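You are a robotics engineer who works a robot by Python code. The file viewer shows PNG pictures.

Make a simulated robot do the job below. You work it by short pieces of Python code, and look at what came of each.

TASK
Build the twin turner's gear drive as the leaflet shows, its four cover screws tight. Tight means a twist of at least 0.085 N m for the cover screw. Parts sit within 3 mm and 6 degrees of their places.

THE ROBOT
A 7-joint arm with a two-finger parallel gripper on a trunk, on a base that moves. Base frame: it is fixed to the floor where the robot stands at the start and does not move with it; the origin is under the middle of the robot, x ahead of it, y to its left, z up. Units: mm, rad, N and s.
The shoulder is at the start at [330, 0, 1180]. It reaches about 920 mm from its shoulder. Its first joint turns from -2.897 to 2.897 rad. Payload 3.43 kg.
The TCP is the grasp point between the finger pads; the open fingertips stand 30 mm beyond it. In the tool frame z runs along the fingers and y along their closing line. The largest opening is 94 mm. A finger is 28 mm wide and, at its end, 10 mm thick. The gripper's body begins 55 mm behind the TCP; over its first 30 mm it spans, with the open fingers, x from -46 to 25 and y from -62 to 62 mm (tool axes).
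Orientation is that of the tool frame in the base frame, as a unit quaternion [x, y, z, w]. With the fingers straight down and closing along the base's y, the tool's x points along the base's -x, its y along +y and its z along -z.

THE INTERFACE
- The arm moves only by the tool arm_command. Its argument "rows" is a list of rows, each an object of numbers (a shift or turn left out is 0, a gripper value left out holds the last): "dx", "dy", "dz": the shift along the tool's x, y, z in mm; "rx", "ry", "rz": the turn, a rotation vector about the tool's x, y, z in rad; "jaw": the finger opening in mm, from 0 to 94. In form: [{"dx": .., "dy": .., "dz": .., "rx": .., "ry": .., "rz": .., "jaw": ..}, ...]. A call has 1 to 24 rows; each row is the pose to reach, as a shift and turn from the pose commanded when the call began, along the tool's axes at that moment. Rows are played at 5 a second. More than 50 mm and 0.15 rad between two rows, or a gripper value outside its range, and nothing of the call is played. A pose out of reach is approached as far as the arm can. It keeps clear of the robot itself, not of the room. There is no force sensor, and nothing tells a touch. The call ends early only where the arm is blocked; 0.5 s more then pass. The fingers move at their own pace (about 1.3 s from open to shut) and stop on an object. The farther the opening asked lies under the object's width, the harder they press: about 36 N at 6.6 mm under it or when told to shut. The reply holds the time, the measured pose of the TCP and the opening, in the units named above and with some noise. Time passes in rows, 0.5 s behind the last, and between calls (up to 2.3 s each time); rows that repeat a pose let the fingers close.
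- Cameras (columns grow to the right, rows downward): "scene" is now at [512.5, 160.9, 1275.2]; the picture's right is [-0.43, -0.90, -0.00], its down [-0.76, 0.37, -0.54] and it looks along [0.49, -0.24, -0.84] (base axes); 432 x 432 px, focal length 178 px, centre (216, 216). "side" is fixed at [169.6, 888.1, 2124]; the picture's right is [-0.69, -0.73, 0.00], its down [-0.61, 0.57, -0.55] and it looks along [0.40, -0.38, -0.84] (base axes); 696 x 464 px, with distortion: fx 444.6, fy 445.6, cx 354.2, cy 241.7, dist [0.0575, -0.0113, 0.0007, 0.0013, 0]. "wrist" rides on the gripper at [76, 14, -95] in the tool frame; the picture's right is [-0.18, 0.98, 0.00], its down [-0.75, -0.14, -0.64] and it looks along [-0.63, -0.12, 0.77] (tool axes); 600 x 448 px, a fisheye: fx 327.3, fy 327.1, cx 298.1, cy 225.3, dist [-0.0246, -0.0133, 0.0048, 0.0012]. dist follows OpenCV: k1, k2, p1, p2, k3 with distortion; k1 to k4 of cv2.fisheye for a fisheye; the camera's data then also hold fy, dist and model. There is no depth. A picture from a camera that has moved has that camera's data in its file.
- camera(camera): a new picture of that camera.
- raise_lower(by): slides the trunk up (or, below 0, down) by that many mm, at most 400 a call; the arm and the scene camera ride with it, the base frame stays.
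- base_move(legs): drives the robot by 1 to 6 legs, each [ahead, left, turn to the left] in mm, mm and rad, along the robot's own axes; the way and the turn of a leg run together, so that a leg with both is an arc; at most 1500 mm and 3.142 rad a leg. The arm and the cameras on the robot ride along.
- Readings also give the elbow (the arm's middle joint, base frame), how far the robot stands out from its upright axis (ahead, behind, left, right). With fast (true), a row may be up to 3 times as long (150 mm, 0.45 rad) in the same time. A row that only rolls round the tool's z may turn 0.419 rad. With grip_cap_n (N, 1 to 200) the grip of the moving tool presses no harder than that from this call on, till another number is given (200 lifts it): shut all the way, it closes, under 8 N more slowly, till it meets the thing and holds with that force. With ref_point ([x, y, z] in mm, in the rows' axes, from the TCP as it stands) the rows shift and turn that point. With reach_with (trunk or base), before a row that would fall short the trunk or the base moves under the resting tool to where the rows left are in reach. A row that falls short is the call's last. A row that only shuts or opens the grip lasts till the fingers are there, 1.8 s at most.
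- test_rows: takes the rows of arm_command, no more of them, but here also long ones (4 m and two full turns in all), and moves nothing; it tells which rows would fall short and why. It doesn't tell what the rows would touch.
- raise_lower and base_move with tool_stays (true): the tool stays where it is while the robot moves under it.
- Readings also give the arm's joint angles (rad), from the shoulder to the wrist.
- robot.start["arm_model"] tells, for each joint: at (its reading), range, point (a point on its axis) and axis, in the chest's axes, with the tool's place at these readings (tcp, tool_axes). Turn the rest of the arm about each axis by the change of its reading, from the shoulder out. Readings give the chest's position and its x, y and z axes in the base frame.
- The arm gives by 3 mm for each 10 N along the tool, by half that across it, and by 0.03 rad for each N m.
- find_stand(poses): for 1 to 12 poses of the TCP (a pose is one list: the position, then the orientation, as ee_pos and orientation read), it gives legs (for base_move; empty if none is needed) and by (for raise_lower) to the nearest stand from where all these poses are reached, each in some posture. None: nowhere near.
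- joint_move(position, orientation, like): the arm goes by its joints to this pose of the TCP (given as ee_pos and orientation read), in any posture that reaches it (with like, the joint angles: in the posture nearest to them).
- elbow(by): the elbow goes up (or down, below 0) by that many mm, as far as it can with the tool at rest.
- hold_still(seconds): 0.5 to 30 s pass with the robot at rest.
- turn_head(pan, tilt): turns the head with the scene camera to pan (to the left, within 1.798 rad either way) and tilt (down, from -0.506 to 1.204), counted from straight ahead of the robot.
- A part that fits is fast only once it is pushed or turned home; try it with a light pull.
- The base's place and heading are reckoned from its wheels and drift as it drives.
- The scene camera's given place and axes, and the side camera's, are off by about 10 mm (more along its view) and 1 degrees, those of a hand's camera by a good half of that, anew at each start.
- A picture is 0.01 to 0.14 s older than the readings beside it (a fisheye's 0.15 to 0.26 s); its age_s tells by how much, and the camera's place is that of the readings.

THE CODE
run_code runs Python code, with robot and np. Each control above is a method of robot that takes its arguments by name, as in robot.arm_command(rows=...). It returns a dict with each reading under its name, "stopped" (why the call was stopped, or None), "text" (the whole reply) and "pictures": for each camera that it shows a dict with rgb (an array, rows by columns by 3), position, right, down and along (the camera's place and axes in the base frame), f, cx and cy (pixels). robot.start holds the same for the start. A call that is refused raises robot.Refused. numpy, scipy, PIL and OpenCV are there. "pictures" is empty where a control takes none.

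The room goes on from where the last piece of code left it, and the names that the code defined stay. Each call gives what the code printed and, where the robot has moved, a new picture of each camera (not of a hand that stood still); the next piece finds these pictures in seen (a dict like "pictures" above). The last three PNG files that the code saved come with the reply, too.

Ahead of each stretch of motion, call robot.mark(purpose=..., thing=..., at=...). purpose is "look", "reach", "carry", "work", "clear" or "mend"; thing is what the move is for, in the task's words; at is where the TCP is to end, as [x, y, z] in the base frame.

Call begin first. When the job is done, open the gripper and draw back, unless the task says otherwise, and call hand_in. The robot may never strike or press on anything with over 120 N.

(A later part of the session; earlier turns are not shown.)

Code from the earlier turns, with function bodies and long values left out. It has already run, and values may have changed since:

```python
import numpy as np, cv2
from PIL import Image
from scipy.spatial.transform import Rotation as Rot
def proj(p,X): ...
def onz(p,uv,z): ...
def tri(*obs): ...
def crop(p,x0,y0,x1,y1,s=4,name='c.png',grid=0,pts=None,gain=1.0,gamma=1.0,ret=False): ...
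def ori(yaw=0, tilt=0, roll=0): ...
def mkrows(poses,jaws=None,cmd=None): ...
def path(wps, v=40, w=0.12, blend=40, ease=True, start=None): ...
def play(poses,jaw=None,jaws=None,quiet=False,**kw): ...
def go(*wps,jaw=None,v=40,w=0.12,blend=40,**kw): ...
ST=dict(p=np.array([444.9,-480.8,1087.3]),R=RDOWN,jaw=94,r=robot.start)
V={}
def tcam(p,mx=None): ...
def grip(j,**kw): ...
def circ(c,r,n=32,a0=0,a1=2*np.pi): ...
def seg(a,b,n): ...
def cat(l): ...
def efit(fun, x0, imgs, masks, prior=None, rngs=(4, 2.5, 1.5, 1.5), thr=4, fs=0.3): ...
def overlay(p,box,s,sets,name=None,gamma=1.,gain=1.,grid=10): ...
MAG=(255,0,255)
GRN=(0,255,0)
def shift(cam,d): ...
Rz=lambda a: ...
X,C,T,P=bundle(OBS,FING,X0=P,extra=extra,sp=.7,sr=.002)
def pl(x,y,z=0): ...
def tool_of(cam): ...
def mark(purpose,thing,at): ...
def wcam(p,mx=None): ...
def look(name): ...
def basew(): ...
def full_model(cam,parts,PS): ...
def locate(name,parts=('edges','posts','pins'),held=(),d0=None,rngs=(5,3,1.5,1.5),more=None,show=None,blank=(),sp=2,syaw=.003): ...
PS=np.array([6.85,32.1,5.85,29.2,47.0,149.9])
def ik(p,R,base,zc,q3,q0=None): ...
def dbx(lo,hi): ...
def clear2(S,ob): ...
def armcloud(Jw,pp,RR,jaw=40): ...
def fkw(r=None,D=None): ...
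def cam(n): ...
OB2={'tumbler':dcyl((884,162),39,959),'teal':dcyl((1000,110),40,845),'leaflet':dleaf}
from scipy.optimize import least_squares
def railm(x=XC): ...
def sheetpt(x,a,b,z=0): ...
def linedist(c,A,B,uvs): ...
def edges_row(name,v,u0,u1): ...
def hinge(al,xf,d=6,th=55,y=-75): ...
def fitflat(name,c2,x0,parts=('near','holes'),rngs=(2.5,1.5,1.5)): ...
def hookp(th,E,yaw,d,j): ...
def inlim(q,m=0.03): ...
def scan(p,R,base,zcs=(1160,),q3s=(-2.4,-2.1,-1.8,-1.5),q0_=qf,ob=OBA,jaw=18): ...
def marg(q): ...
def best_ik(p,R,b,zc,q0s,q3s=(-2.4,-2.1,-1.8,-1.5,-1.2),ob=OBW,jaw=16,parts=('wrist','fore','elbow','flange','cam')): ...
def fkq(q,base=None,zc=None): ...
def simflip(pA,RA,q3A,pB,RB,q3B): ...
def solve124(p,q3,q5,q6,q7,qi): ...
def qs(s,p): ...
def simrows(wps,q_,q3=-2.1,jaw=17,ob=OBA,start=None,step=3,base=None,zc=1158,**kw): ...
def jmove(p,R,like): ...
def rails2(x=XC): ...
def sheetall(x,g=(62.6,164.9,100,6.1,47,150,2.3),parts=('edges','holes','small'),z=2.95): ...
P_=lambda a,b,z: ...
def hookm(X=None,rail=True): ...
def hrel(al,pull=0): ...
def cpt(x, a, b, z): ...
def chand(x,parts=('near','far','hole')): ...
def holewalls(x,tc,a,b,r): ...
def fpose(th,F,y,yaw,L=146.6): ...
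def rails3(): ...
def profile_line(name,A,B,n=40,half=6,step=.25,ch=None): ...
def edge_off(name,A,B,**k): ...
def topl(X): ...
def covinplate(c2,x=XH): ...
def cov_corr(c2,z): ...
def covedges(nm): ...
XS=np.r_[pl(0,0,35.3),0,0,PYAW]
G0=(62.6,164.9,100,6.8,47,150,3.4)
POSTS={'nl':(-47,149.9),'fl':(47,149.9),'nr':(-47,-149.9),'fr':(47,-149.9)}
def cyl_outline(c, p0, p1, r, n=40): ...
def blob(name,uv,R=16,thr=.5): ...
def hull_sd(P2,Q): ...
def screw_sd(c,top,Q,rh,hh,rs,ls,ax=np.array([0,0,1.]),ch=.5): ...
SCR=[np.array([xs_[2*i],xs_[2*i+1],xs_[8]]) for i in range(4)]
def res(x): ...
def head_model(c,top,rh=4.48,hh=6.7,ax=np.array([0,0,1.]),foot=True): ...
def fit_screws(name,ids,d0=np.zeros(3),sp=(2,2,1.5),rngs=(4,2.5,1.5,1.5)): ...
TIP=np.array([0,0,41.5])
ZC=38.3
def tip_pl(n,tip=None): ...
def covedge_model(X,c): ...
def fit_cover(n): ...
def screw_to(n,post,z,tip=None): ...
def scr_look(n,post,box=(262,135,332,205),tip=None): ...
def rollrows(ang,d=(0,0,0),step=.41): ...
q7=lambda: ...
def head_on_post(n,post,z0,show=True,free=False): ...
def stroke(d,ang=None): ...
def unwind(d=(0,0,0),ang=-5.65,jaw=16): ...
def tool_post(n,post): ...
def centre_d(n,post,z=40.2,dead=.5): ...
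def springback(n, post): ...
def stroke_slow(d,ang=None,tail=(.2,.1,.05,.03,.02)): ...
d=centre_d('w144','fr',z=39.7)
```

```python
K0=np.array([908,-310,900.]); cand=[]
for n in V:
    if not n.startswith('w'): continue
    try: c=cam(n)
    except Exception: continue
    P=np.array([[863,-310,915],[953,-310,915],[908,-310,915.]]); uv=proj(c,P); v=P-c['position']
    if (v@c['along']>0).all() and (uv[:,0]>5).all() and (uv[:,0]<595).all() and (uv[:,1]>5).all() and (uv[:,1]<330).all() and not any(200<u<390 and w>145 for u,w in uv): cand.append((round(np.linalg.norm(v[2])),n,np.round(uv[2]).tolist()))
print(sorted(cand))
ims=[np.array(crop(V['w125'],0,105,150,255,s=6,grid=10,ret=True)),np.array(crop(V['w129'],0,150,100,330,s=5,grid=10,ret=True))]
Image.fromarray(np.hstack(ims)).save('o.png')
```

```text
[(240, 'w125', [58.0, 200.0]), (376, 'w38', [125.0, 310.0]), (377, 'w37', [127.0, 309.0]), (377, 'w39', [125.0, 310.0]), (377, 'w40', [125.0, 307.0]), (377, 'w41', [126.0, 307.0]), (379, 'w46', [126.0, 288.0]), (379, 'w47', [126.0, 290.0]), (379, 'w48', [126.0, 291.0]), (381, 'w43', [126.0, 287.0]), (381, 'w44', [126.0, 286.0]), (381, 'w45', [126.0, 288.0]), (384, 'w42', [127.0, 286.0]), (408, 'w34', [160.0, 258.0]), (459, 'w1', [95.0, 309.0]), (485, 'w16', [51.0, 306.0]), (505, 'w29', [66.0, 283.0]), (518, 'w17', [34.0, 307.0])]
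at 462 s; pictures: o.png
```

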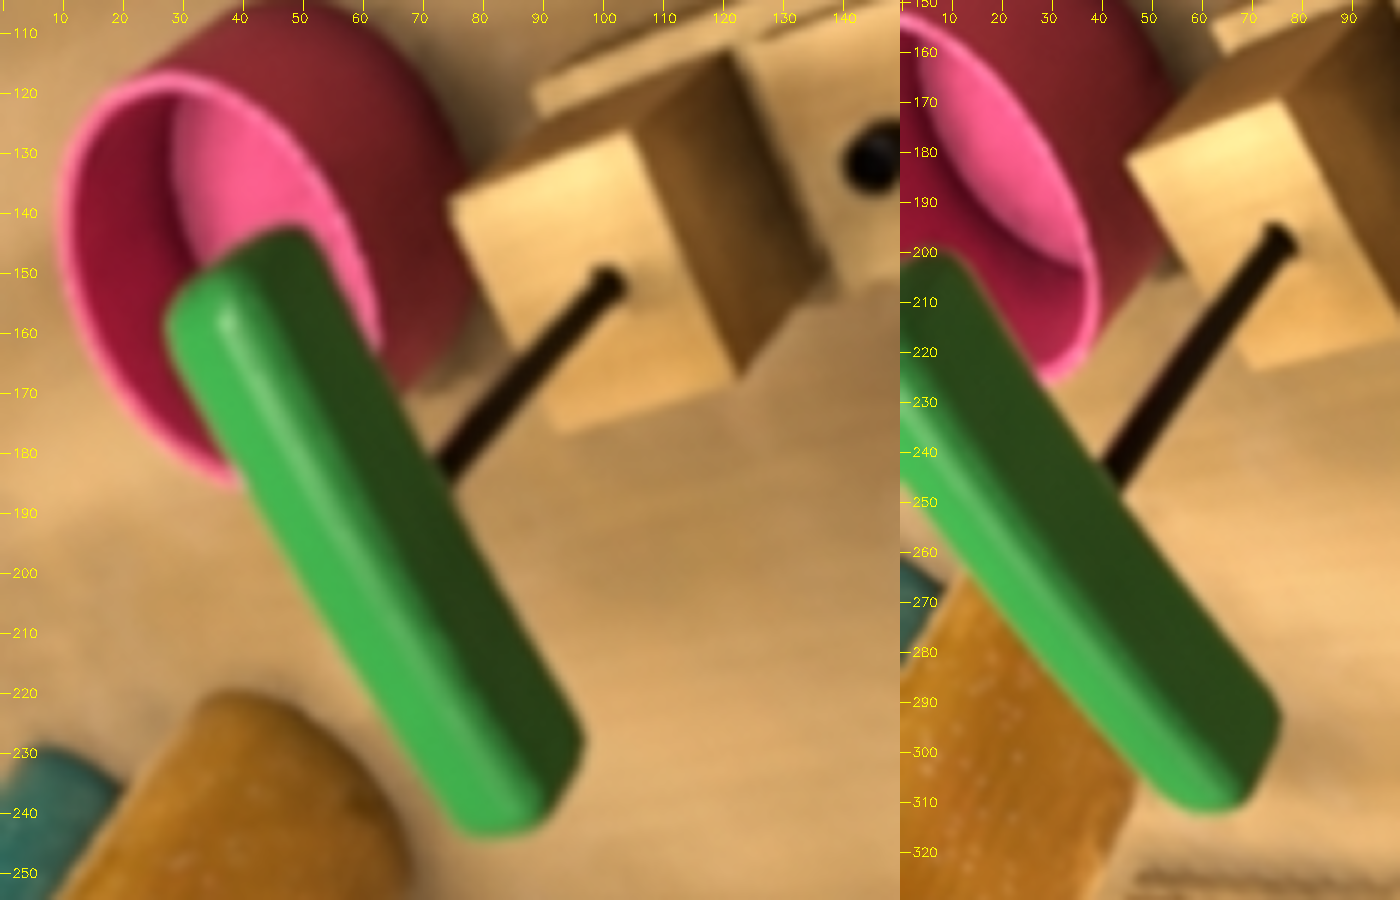

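```python
def green_contour(n,uv):
    im=V[n]['f32']; g=(im[...,1]-np.maximum(im[...,0],im[...,2]))/(im.sum(2)+30); S=3
    big=cv2.resize(g.astype(np.float32),None,fx=S,fy=S,interpolation=cv2.INTER_CUBIC); m=(big>.075).astype(np.uint8); m=cv2.morphologyEx(m,cv2.MORPH_CLOSE,np.ones((9,9)))
    cs_,_=cv2.findContours(m,cv2.RETR_EXTERNAL,cv2.CHAIN_APPROX_NONE); cs_=[k for k in cs_ if len(k)>100]
    k=min(cs_,key=lambda k:np.linalg.norm(k[:,0].mean(0)/S-uv)); P=(k[:,0]+.5)/S-.5; P=P[(P[:,0]>2)&(P[:,0]<597)]; return P[::max(len(P)//70,1)]
sph=np.array([[np.cos(a)*np.cos(b),np.sin(a)*np.cos(b),np.sin(b)] for a in np.linspace(0,2*np.pi,12,endpoint=False) for b in np.linspace(-1.57,1.57,7)])
def handle_pts(x,xs=(-1,1)):
    cx,cy,cz,yaw,a,b,h,r=x[:8]; Pc=np.array([[i*(a-r),j*(b-r),k*(h-r)] for i in xs for j in(-1,1) for k in(-1,1)])
    return (Pc[:,None]+r*sph).reshape(-1,3)@Rz(yaw).T+[cx,cy,cz]
def handle_sd(c,x,Q): 
    e=np.linspace(-1,1,5); return np.min([hull_sd(proj(c,handle_pts(x,(e[i],e[i+1]))),Q) for i in range(4)],axis=0)
CK={}
for n in('w125','w126','w129'):
    CK[n]=fit_screws(n,(1,2) if n!='w125' else (0,1,2,3),d0=np.array([.5,-.3,-1.]) if n=='w125' else np.zeros(3))
for n in('w38','w47','w34'): CK[n]=cam(n)
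ob={n:green_contour(n,proj(CK[n],[[908,-310,915.]])[0]) for n in CK}
s=least_squares(lambda x:np.concatenate([handle_sd(CK[n],x,ob[n])*(1 if n in('w125','w126','w129') else .4) for n in CK]+[[(x[7]-3)/1]]),[908,-310,915,0,40,6,9,3],loss='soft_l1',max_nfev=30)
KH=s.x; print(np.round(KH,2),np.median(np.abs(s.fun)))
for a,b in(((104.5,126),(75.5,169)),((74.5,138),(45,181)),((92.5,177),(70,224)),((123,167.5),(101,217)),((101,151.5),(75.5,197))):
    print(tri((CK['w125'],a),(CK['w129'],b)))
```

```text
shift [ 0.8  -0.17 -1.06] [152] [0.19] [0.07 0.07 0.22]
shift [-0.55  0.06  0.07] [76] [0.17] [0.13 0.13 0.23]
shift [-0.13  0.06  0.37] [76] [0.21] [0.16 0.16 0.34]
[ 908.23 -307.31  911.25    0.     38.07    7.47    8.83    3.89] 0.325960200958059
(array([ 887.39, -290.96,  851.42]), array([0.15, 0.15]))
(array([ 887.1 , -325.57,  851.85]), array([0.03, 0.03]))
(array([ 926.6 , -327.03,  851.37]), array([0.13, 0.13]))
(array([ 924.47, -287.89,  855.68]), array([0.08, 0.08]))
(array([ 907.24, -306.14,  850.15]), array([0.03, 0.03]))
at 462 s; pictures: none, as the robot has not moved
```

```python
names=['w141b','w143b','w145b','w134','w136','w138','w140','w142','w144']
def f(d): return [(C[n],*cat([head_model(C[n],SCR[i]+d) for i in(1,2,3)])) for n in names]
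d,info=efit(f,np.zeros(3),[V[n]['f32'] for n in names],[np.zeros((448,600),bool)]*len(names),prior=lambda d:d/3,rngs=(3,2,1.5,1.5)); print(d,info['n'],info['med'],info['sd'])
for n in names[:5]:
    dd,info=efit(lambda d:[(C[n],*cat([head_model(C[n],SCR[i]+np.r_[d,0]) for i in(1,2,3)]))],np.zeros(2),[V[n]['f32']],[np.zeros((448,600),bool)],prior=lambda d:d/3,rngs=(3,2,1.5,1.5)); print(n,dd,info['med'])
dSCR=d
print(np.round(ST['R'].as_matrix(),2), q7())
OBK=dict(OB2); OBK['key']=dbx((870,-315,800),(946.5,-299.8,920.2)); OBK['keyblock']=dbx((887,-327,800),(927,-290,852)); OBK['cover']=dbx((674,-155,800),(804,179,900.5)); del OBK['screws'],OBK['plate']
o=ik(SCR[3]+[0,0,25.5],ori(90),basew(),1160,-1.9,np.array(ST['r']['joint angles'])); print(np.round(o[0],2),clear2(armcloud(*o[2:],16),OBK))
```

```text
[ 0.16 -1.67  0.03] [114, 114, 114, 114, 114, 114, 114, 114, 114] [0.24, 0.22, 0.26, 0.32, 0.3, 0.32, 0.32, 0.34, 0.34] [0.07 0.02 0.08]
w141b [ 0.39 -1.63] [0.23]
w143b [ 0.46 -1.62] [0.24]
w145b [ 0.27 -1.57] [0.23]
w134 [-0.05 -1.77] [0.2]
w136 [-0.13 -1.7 ] [0.21]
[[-0.05 -1.    0.  ]
 [-1.    0.05 -0.  ]
 [ 0.    0.   -1.  ]] 2.815
[ 0.86  1.61 -1.9   1.38 -1.46  1.26  2.26] {'tumbler': (345, 'body'), 'teal': (303, 'body'), 'leaflet': (333, 'body'), 'ytumb': (148, 'cam'), 'pink': (83, 'finger'), 'key': (7, 'body'), 'shL': (348, 'body'), 'shR': (174, 'body'), 'rack': (14, 'finger'), 'bench': (30, 'finger'), 'keyblock': (8, 'finger'), 'cover': (88, 'body')}
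at 462 s; pictures: none, as the robot has not moved
```

```python
SCR=[s+dSCR*[1,1,0] for s in SCR]; KH[:2]+=dSCR[:2]
off=np.array([2.5,-1.3,-1.])
tg=SCR[3]+[0,0,25.6]; mark('reach','cover screw',tg)
go((ST['p']+[0,0,16],ST['R']),(np.array([870,-235,950]),ori(90)),(tg+[0,3,45]-off,ori(90)),(tg+[0,1,18]-off,ori(90)),jaw=15,v=35,blend=25)
look('w146'); locate('w146',('edges','posts'),sp=2,syaw=.003,rngs=(4,3,1.5,1.5))
c2=C['w146']; tp,tR=tool_of(c2); print('screw in tool',tR.T@(SCR[3]-tp),'fk',fkw(),tp)
a=overlay(c2,(0,0,600,330),2.4,[(proj(c2,cat([head_model(c2,SCR[i]) for i in(1,2,3)])[0]),MAG),(proj(c2,full_model(c2,('edges','posts'),PS)[0]),MAG),(proj(c2,rails2()[0]),GRN)],name='o.png',grid=40)
```

```text
t 464.3 ee [ 907.39 -267.08  878.3 ] ee-cmd [ 1.79  0.42 -2.25] rot [0.004, 0.007, -0.0] jaw 15.8 q [0.84, 1.71, -2.0, 1.39, -1.34, 1.18, 2.24] 
 t 464.8 ee [ 907.4  -266.88  878.5 ] ee-cmd [ 1.8   0.62 -2.05] rot [0.004, 0.004, -0.0] jaw 15.8 q [0.84, 1.71, -2.0, 1.39, -1.34, 1.18, 2.24] 
w146 located: shift [ 0.2  -1.09  0.96] [0.0007, -0.0001, 0.0013] n [44] med [0.1] sd [0.98 0.96 0.66] tool-cmd [ 2.19 -1.95 -1.03]
screw in tool [ 0.44 -0.56 43.57] fk [ 907.89 -266.48  878.71] [ 907.8  -269.45  879.53]
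at 465 s; pictures: scene, wrist, side, o.png
```

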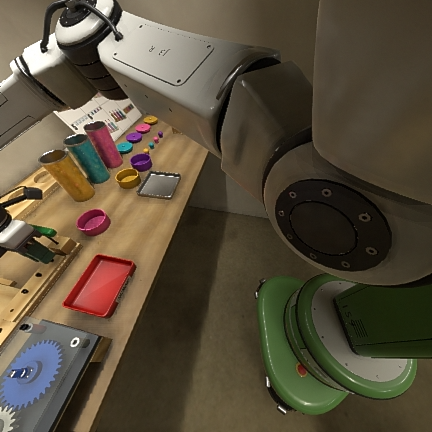

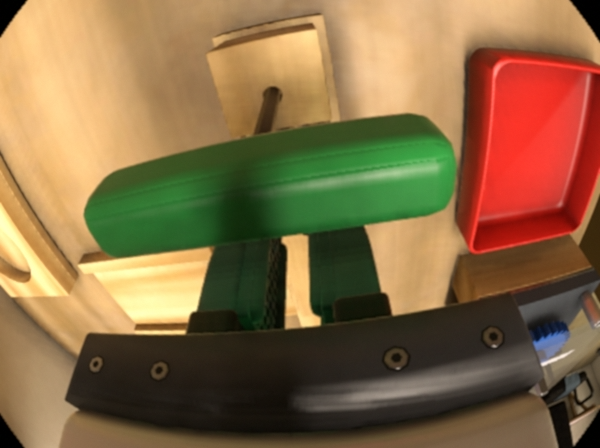

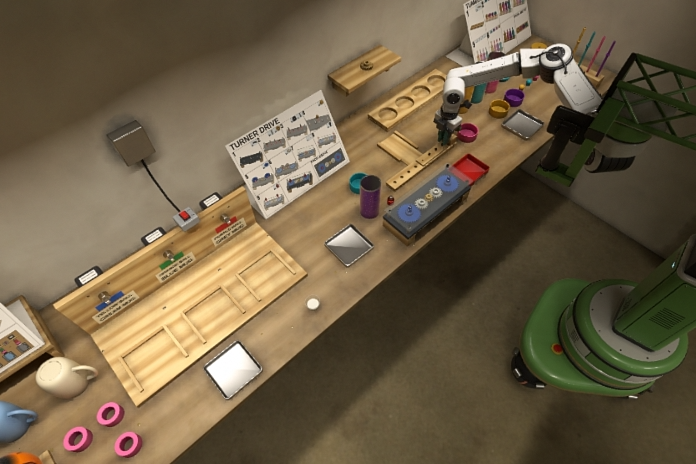

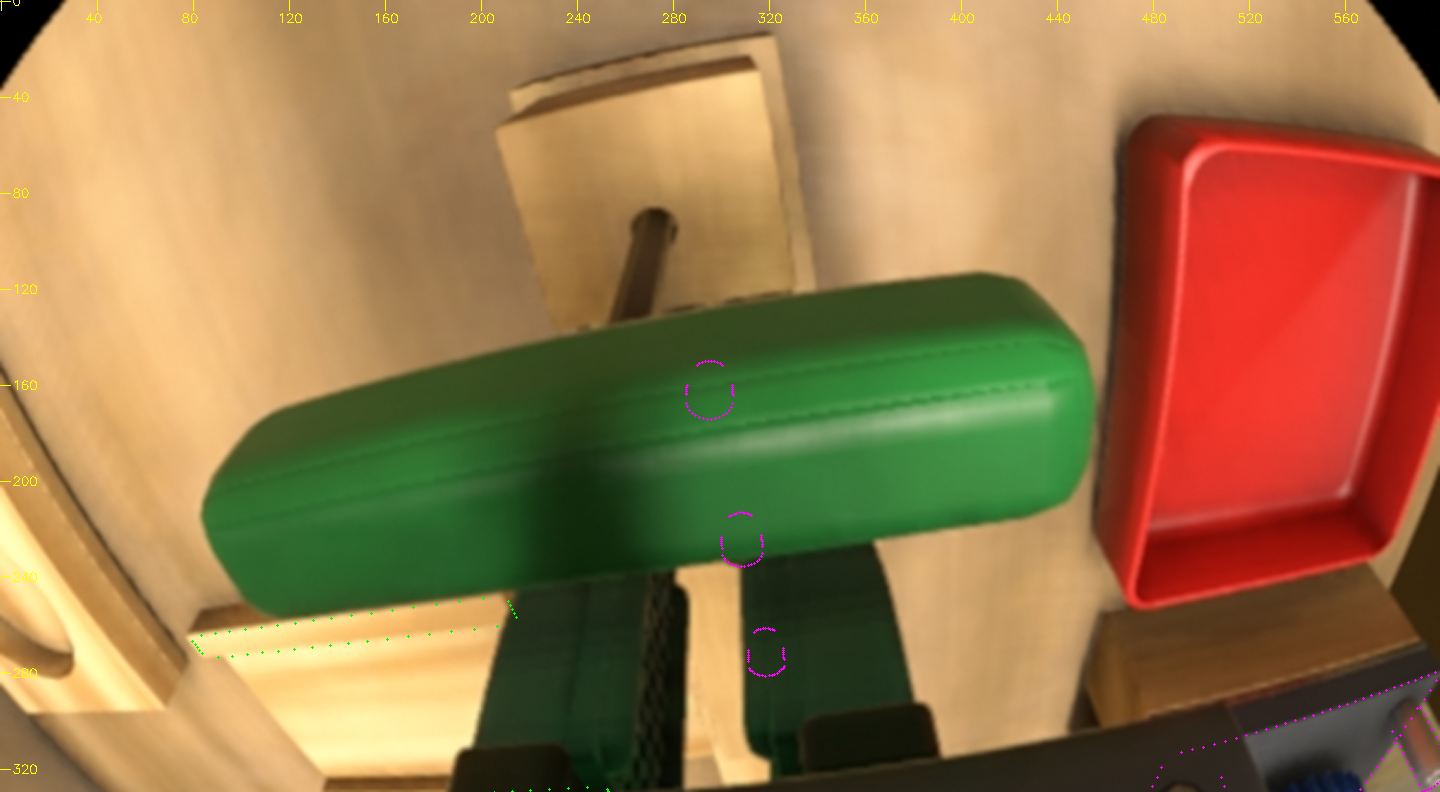

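```python
c2=C['w146']
for uv in((272.3,94.7),(206,53),(314.5,29),(330.5,121)): print(onz(c2,uv,851.5))
for nm in('w125','w126','w129'): CK[nm]=shift(CK[nm],np.r_[dSCR[:2],0,0,0,0])
for nm,uvs in(('w125',((101,151.5),(92.5,177),(74.5,138),(104.5,126))),('w129',((75.5,197),(70,224),(45,181),(75.5,169)))): print(nm,[np.round(onz(CK[nm],uv,851.5),1).tolist() for uv in uvs])
CK['w146']=c2; ob['w146']=green_contour('w146',np.array([270,180])); Q=ob['w146']; ob['w146']=Q[~((Q[:,1]>222)&(Q[:,0]>205)&(Q[:,0]<372))]
s=least_squares(lambda x:np.concatenate([handle_sd(CK[n],x,ob[n])*(1 if n in('w125','w126','w129') else .4) for n in('w125','w126','w129','w146')]),KH,loss='soft_l1',max_nfev=30)
KH=s.x; print(np.round(KH,2),np.median(np.abs(s.fun)))
```

```text
[ 908.67 -309.89  851.5 ]
[ 927.99 -331.39  851.5 ]
[ 889.56 -331.31  851.5 ]
[ 889.6  -295.58  851.5 ]
w125 [[907.0, -306.7, 851.5], [926.6, -328.7, 851.5], [887.4, -327.5, 851.5], [887.7, -292.5, 851.5]]
w129 [[906.7, -306.4, 851.5], [926.8, -328.5, 851.5], [887.3, -327.7, 851.5], [887.4, -292.6, 851.5]]
[ 908.27 -308.75  911.35   -0.     38.64    8.41    9.04    5.35] 0.335863677253613
at 465 s; pictures: none, as the robot has not moved
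```

```python
tp,tR=tool_of(C['w146']); f0=fkw(); d=SCR[3]+[0,0.2,25.4]-tp; print(d); p0=ST['p'].copy(); R_=ST['R']
play([(p0+[d[0],d[1],d[2]*s],R_) for s in(.45,.85,1)],jaw=15,quiet=True)
look('w147'); print('fk moved',fkw()-f0)
def key_block_model(c):
    zt_=848.5; A=np.array([[928.0,-330.9,zt_],[888.9,-330.9,zt_],[888.9,-295,zt_],[928,-295,zt_]])
    return cat([seg(A[0]+[-3,0,0],A[1]+[3,0,0],16),seg(A[1]+[0,3,0],A[2]-[0,14,0],8),seg(A[0]+[0,3,0],A[3]-[0,14,0],8)])
def rel_by_key(n,nref='w146'):
    # camera shift from the key handle's outline and the block, against the reference picture
    c=wcam(V[n]); Q=green_contour(n,proj(c,[KH[:3]])[0]); Q=Q[~((Q[:,1]>Q[:,1].mean())&(Q[:,0]>190)&(Q[:,0]<390))&(Q[:,1]<290)]
    s=least_squares(lambda d:np.r_[handle_sd(shift(c,np.r_[d,0,0,0]),KH,Q)/.5,d/2],np.zeros(3),loss='soft_l1'); return shift(c,np.r_[s.x,0,0,0])
for n in('w146','w147'):
    c2=rel_by_key(n); tp_,tR_=tool_of(c2); print(n,tp_,'screw in tool',tR_.T@(SCR[3]-tp_))
```

```text
[  0.31  -0.15 -18.17]
 t 466.2 ee [ 907.59 -267.19  859.8 ] ee-cmd [ 1.68  0.45 -2.58] rot [0.004, 0.004, -0.0] jaw 15.8 q [0.83, 1.68, -2.02, 1.37, -1.36, 1.16, 2.24] 
fk moved [  1.11  -0.86 -18.13]
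w146 [ 907.7  -268.53  877.82] screw in tool [ 1.33 -0.65 41.86]
w147 [ 908.46 -268.62  859.89] screw in tool [ 1.26  0.29 23.94]
at 466 s; pictures: scene, wrist, side
```

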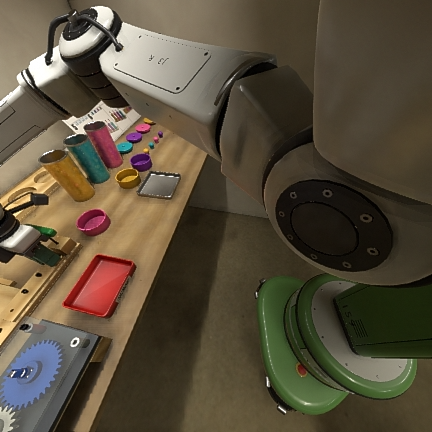

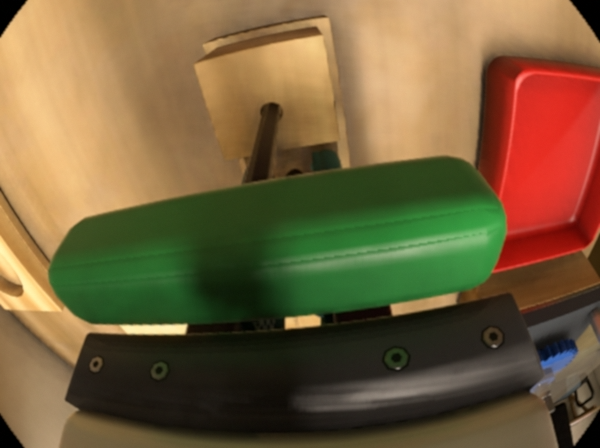

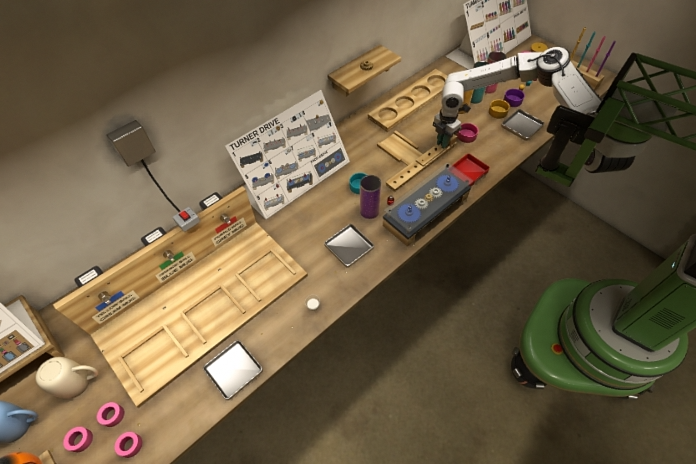

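```python
c=cam('w147'); tc=tcam(V['w147']); 
overlay(tc,(265,140,345,190),12,[(proj(tc,head_model(tc,np.array([.37,.38,25.65]),ax=np.array([0,0,-1.]))[0]),MAG)],name='o2.png',grid=10,gamma=.7)
grip(0); p0=ST['p'].copy(); mark('carry','cover screw',pl(-47,149.9,ZC+35))
play([(p0+[0,y,z],R_) for y,z in((0,3),(0,10),(0,21),(4,40),(14,60),(30,78))],jaw=0)
look('w148'); tc=tcam(V['w148'])
def show_inhand(n,tip,name='o.png'):
    tc=tcam(V[n]); overlay(tc,(270,150,320,205),16,[(proj(tc,circ(np.array(tip,float),2.5,24)[0]),MAG),(proj(tc,circ(np.array(tip)-[0,0,16.2],4.3,24)[0]),MAG)],name=name,grid=10,gamma=.7)
show_inhand('w148',TIP)
```

```text
t 467.0 ee [ 907.79 -267.1   859.4 ] ee-cmd [ 1.88  0.54 -2.98] rot [0.004, 0.004, -0.0] jaw 8.7 q [0.83, 1.68, -2.02, 1.37, -1.36, 1.16, 2.24] 
 t 468.7 ee [ 909.39 -236.65  939.6 ] ee-cmd [ 3.48  1.   -0.78] rot [0.003, 0.006, -0.0] jaw 8.7 q [0.8, 1.8, -1.94, 1.4, -1.26, 1.26, 2.28] 
 t 469.2 ee [ 909.49 -236.55  939.4 ] ee-cmd [ 3.58  1.1  -0.98] rot [0.004, 0.004, -0.0] jaw 8.7 q [0.8, 1.8, -1.94, 1.4, -1.27, 1.26, 2.27]
at 469 s; pictures: scene, wrist, side, o2.png, o.png
```

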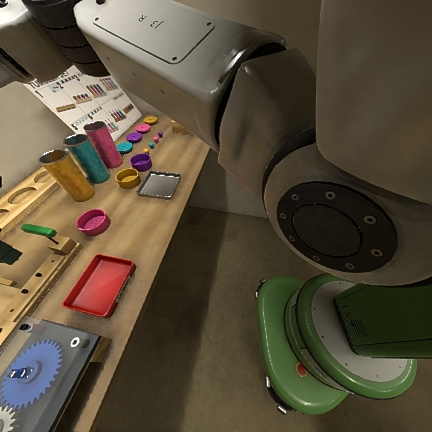

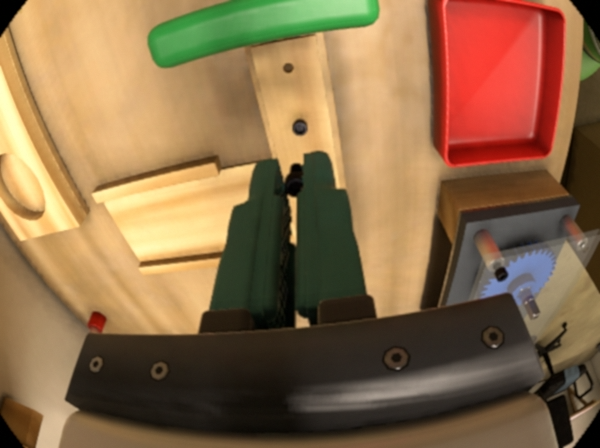

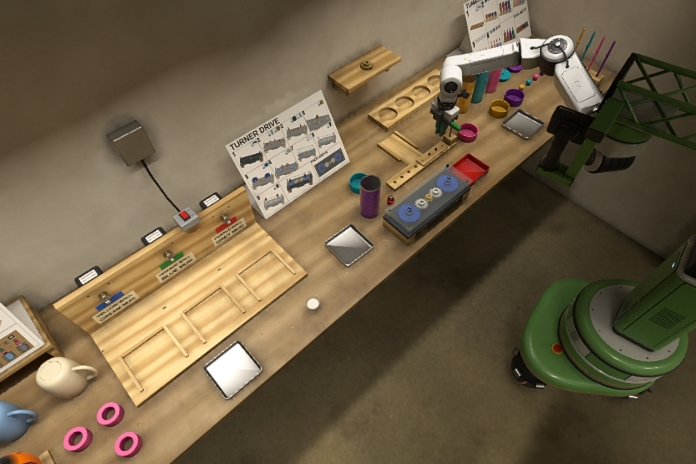

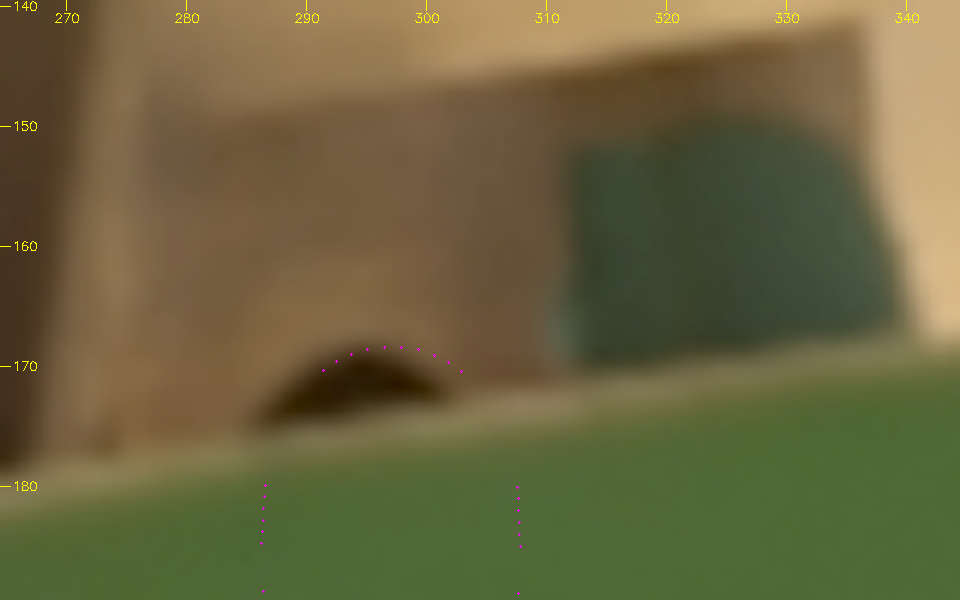

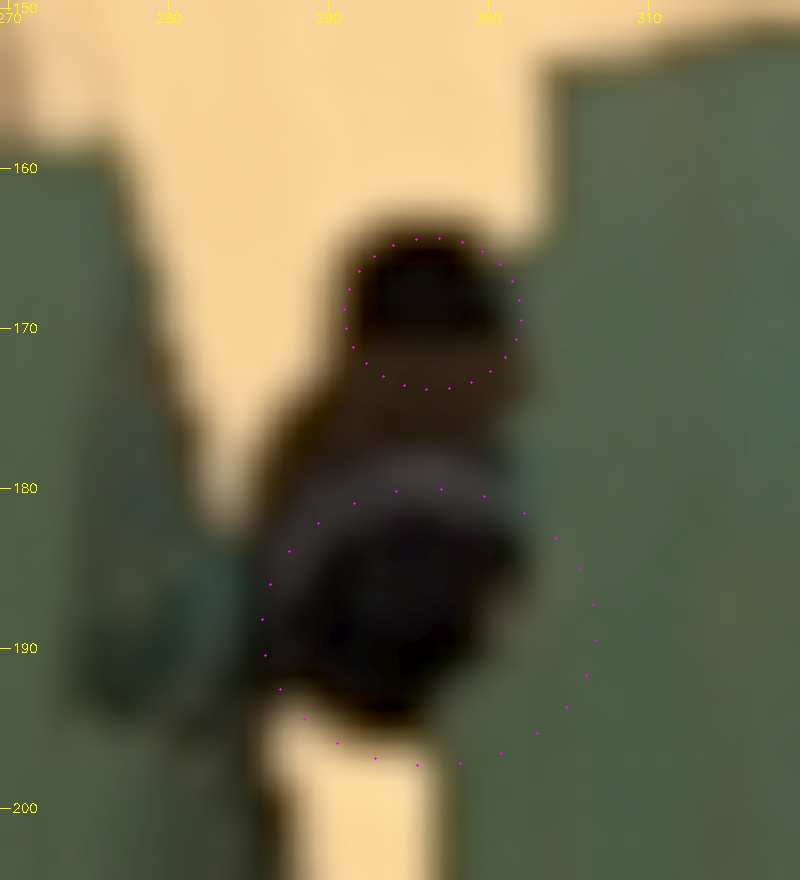

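```python
TIP=np.array([-.1,-.2,41.5]); off=np.array([2.5,-1.3,-.7])
ph_=pl(-47,149.9,ZC+6+41.5)
W=[(np.array([860,-170,975]),ori(160)),(np.array([790,-50,980]),ori(255)),(np.array([725,85,978]),ori(350)),(ph_+[0,-8,16]-off,ori(62)),(ph_-off,ori(70))]
P=path(W,v=40,w=.33,blend=40); print(len(P)); print(robot.test_rows(rows=mkrows(P[:24]))['text'])
play(P,jaw=0,fast=True)
look('w149'); locate('w149',('edges','posts'),sp=3,syaw=.006,rngs=(5,3,2,1.5,1.5)); print(tip_pl('w149')-np.r_[POSTS['nl'],0]); fit_cover('w149')
c2=C['w149']; a=overlay(c2,(100,20,450,260),4,[(proj(c2,full_model(c2,('edges','posts'),PS)[0]),MAG),(proj(c2,sheetall(XS,G0)[0]),GRN)],name='o.png',grid=20,gamma=.8)
```

```text
21
would fall short: row 11, 12, 13, 14, 15, 16, 17, 18, 19, 20, 21 (row 11: the arm would meet the robot's body; short by 13.0 mm and 2.653 rad; another posture of the arm reaches the last pose; with reach_with the robot looks for a place from which the rows are in reach)
 t 473.9 ee [694.54 165.63 946.5 ] ee-cmd [ 2.81  1.49 -1.7 ] rot [0.001, 0.006, -0.0] jaw 8.7 q [-0.04, 1.61, -1.66, 1.34, -1.51, 1.49, -2.8] 
 t 474.4 ee [695.3  164.89 948.5 ] ee-cmd [3.57 0.74 0.3 ] rot [0.001, 0.003, -0.0] jaw 8.7 q [-0.04, 1.61, -1.66, 1.34, -1.51, 1.49, -2.8] 
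w149 located: shift [-0.18 -0.38 -0.04] [0.0032, -0.0, -0.0004] n [83] med [0.09] sd [0.27 0.34 0.26] tool-cmd [ 3.25 -0.72 -0.12]
[ 0.8   0.75 44.88]
cover [-0.989, 0.7602, -0.0029] [84] [0.28] {'nl': [-0.55, 0.9], 'fl': [-0.55, 0.62], 'nr': [-1.42, 0.9], 'fr': [-1.42, 0.62]}
at 474 s; pictures: scene, wrist, side, o.png
```

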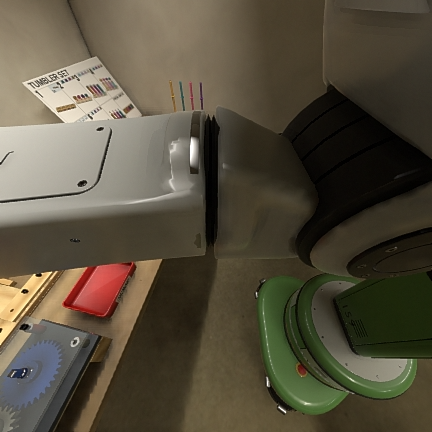

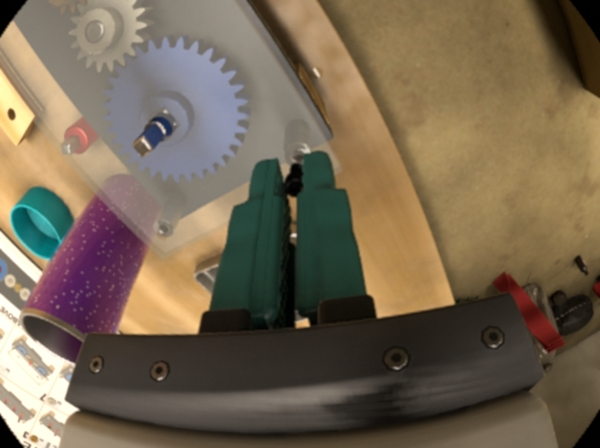

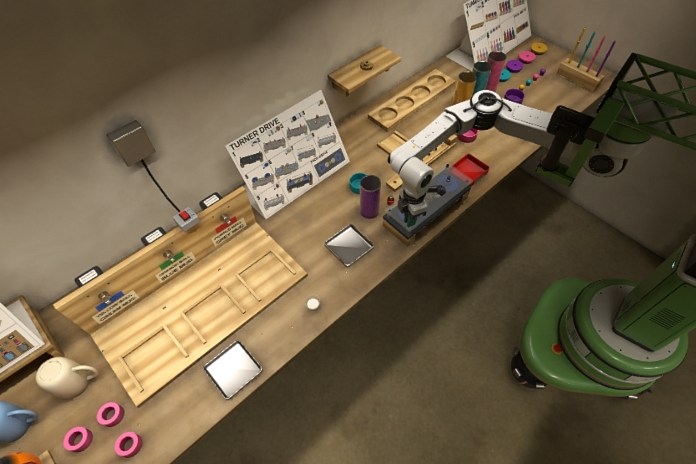

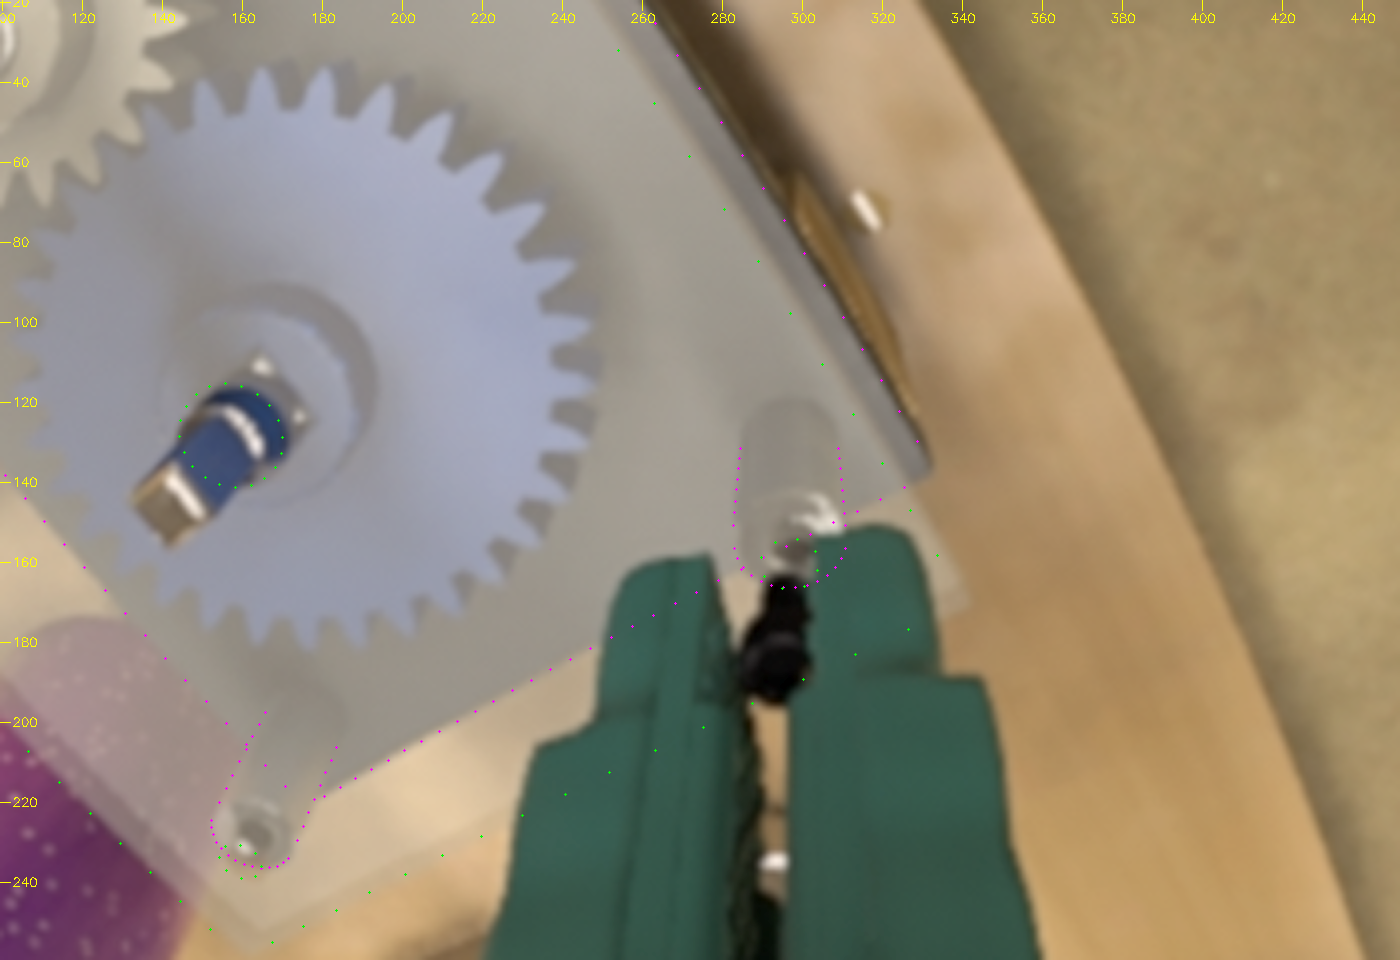

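```python
COVD=np.array([-.5,.6])
d=screw_to('w149','nl',35.8); print(d); p0=ST['p'].copy(); R_=ST['R']; f0=fkw()
play([(p0+[d[0],d[1],d[2]*s],R_) for s in(.35,.7,1)],jaw=0,quiet=True)
t=scr_look('w150','nl'); print(fkw()-f0)
```

```text
[-1.06 -0.43 -9.08]
 t 475.8 ee [693.58 164.58 938.2 ] ee-cmd [ 2.91  0.87 -0.92] rot [0.002, 0.004, -0.0] jaw 8.7 q [-0.04, 1.6, -1.67, 1.34, -1.52, 1.48, -2.79] 
w150 located: shift [ 0.3  -0.6   0.97] [0.0031, 0.0001, -0.0001] n [76] med [0.1] sd [0.26 0.32 0.27] tool-cmd [ 3.33 -0.93  0.06]
tip-post [-0.2   0.2  35.97] rot [0.0059, 0.0045, -0.0001]
[-0.74  0.03 -8.71]
at 476 s; pictures: scene, wrist, side, o.png
```

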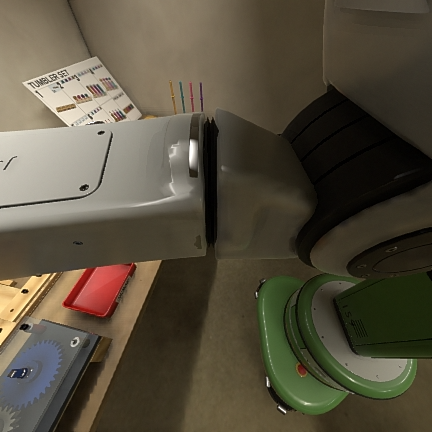

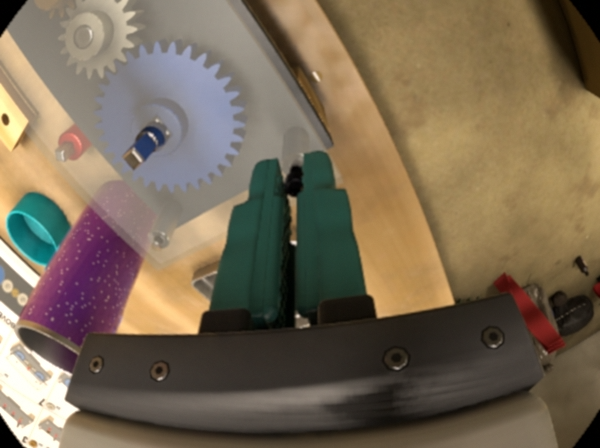

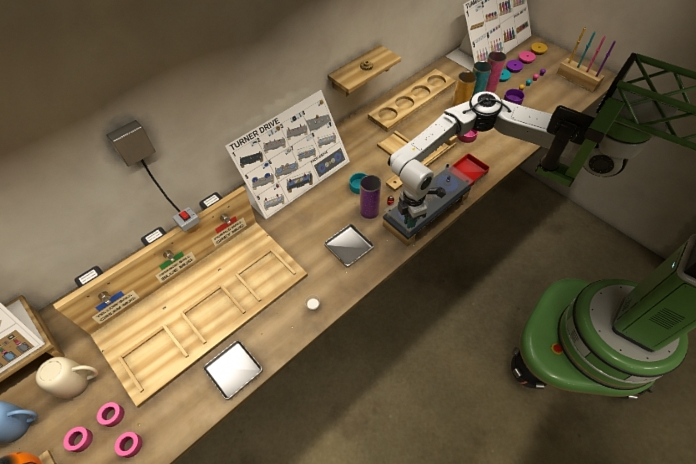

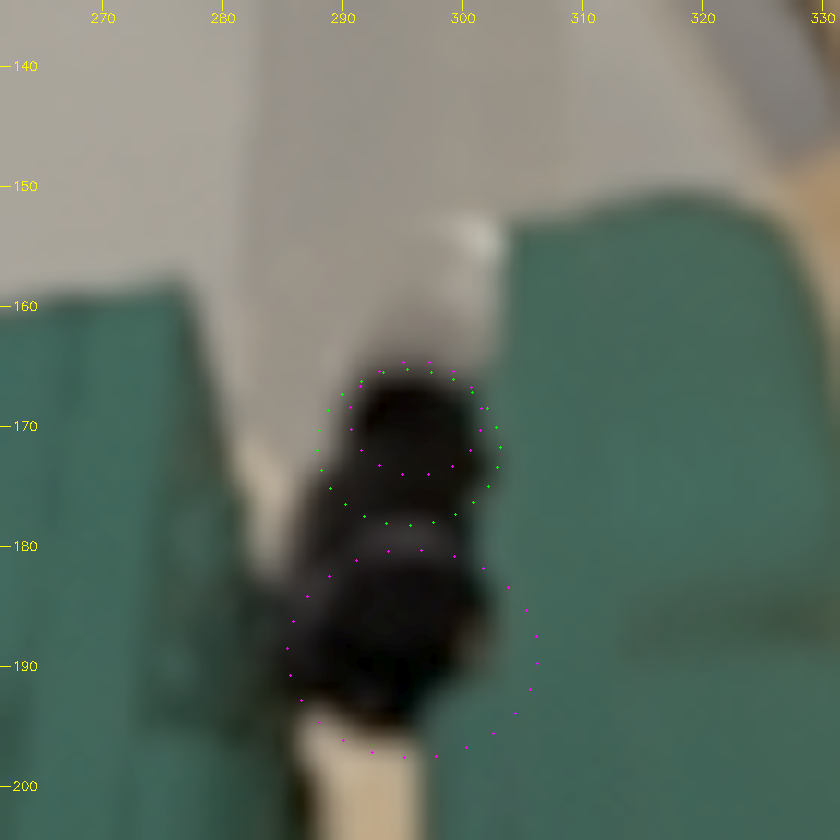

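```python
def start_screw(n,post,tag):
    d=screw_to(n,post,31.0); d[:2]*=.7; p0=ST['p'].copy(); R0=ST['R']
    play([(p0+[d[0],d[1],d[2]*s],R0) for s in(.55,1)],jaw=0,quiet=True)
    t=scr_look(tag+'a',post); e=t[:2]-POSTS[post]
    if np.linalg.norm(e)>1.3 or t[2]>35: print('not started'); return False
    mark('work','cover screw',fkw())
    play(rollrows(2.9-q7()),jaw=0); t2=scr_look(tag+'b',post); print('advance',t2[2]-t[2]); return True
start_screw('w150','nl','w151')
```

```text
t 476.9 ee [693.49 163.08 933.4 ] ee-cmd [ 2.86 -0.7  -0.75] rot [0.002, 0.004, -0.0] jaw 8.3 q [-0.04, 1.6, -1.67, 1.34, -1.52, 1.47, -2.79] 
w151a located: shift [0.92 0.07 1.98] [0.0017, 0.0003, -0.0009] n [73] med [0.09] sd [0.25 0.31 0.24] tool-cmd [ 3.42 -1.38  1.67]
tip-post [-0.11 -0.22 32.62] rot [0.0049, 0.0037, -0.0009]
 t 480.3 ee [694.44 163.83 934.  ] ee-cmd [ 3.8   0.05 -0.15] rot [0.009, -0.002, -0.002] jaw 8.3 q [-0.05, 1.7, -1.8, 1.35, -1.4, 1.36, 2.89] 
 t 480.8 ee [694.44 163.83 934.  ] ee-cmd [ 3.8   0.05 -0.15] rot [0.009, -0.002, -0.002] jaw 8.3 q [-0.05, 1.7, -1.8, 1.35, -1.4, 1.36, 2.89] 
w151b located: shift [0.24 0.02 1.  ] [0.0032, 0.0022, -0.0015] n [76] med [0.14] sd [0.31 0.31 0.17] tool-cmd [ 3.82 -1.94  1.02]
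tip-post [ 0.4  -0.43 31.97] rot [0.0103, 0.0001, -0.0024]
advance -0.6511774543388356
at 481 s; pictures: scene, wrist, side, o.png
```

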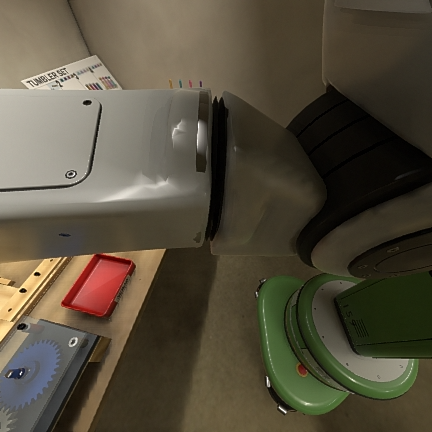

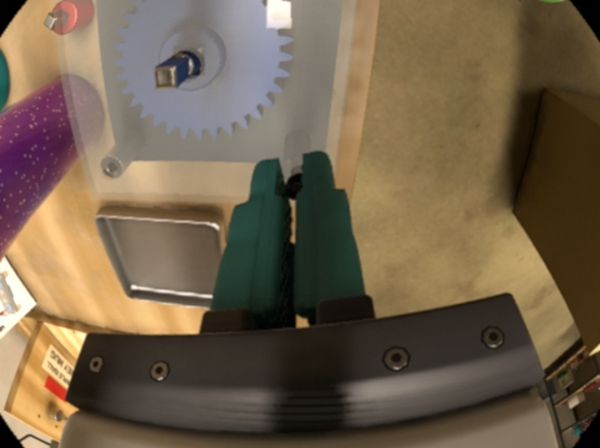

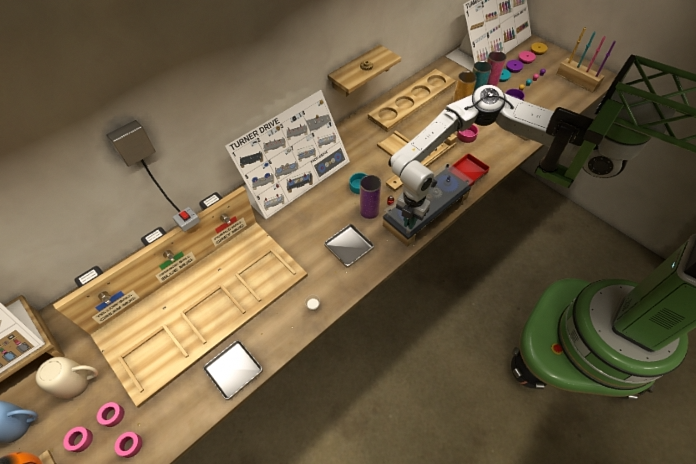

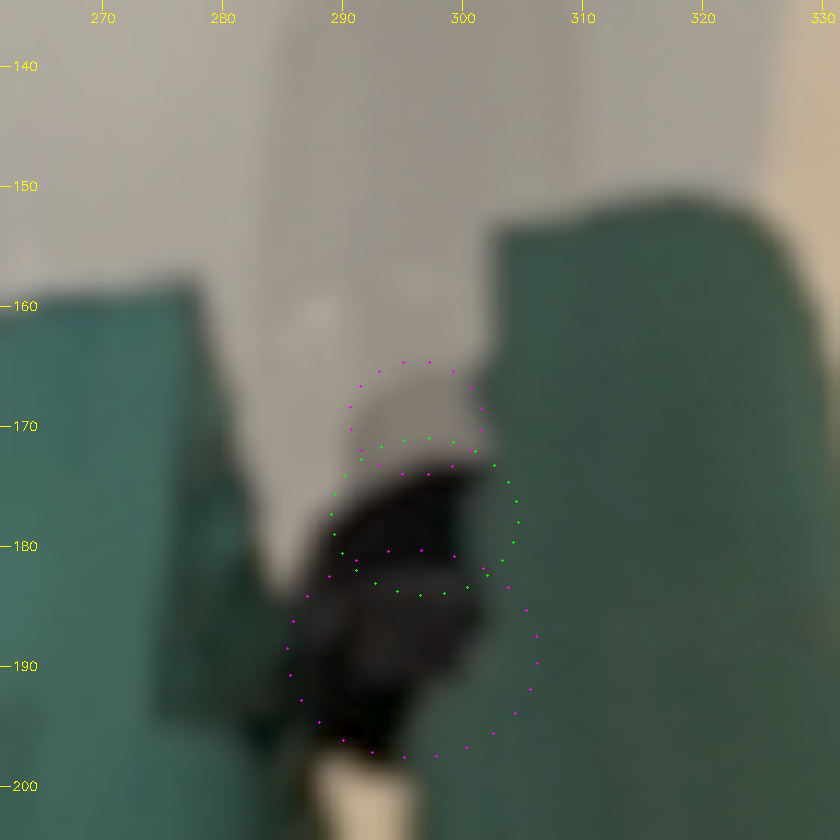

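```python
def back_and_look(n,post,z0,d=(0,0,0),show=False,free=False):
    unwind(d=d,ang=-2.8-q7()); look(n); locate(n,('edges','posts'),sp=2,syaw=.004,rngs=(3,2,1.5,1.5)); return head_on_post(n,post,z0,show=show,free=free)
back_and_look('w152','nl',48.7,d=(0,0,1.0),show=True)
```

```text
t 485.1 ee [693.97 162.66 935.2 ] ee-cmd [ 3.34 -1.12  0.05] rot [0.004, 0.005, 0.002] jaw 16.5 q [-0.04, 1.6, -1.67, 1.35, -1.52, 1.48, -2.79] 
 t 485.6 ee [693.98 162.86 934.7 ] ee-cmd [ 3.35 -0.92 -0.45] rot [0.004, 0.005, -0.0] jaw 16.5 q [-0.04, 1.6, -1.67, 1.35, -1.52, 1.48, -2.79] 
w152 located: shift [-0.07  0.07 -0.05] [0.0015, 0.0005, 0.0008] n [82] med [0.07] sd [0.21 0.27 0.22] tool-cmd [ 2.74 -1.43 -0.51]
head top z [49.15 -0.04  0.02] [28] [0.22] tool-post [-0.85 -0.51 42.03]
at 486 s; pictures: scene, wrist, side, o.png
```

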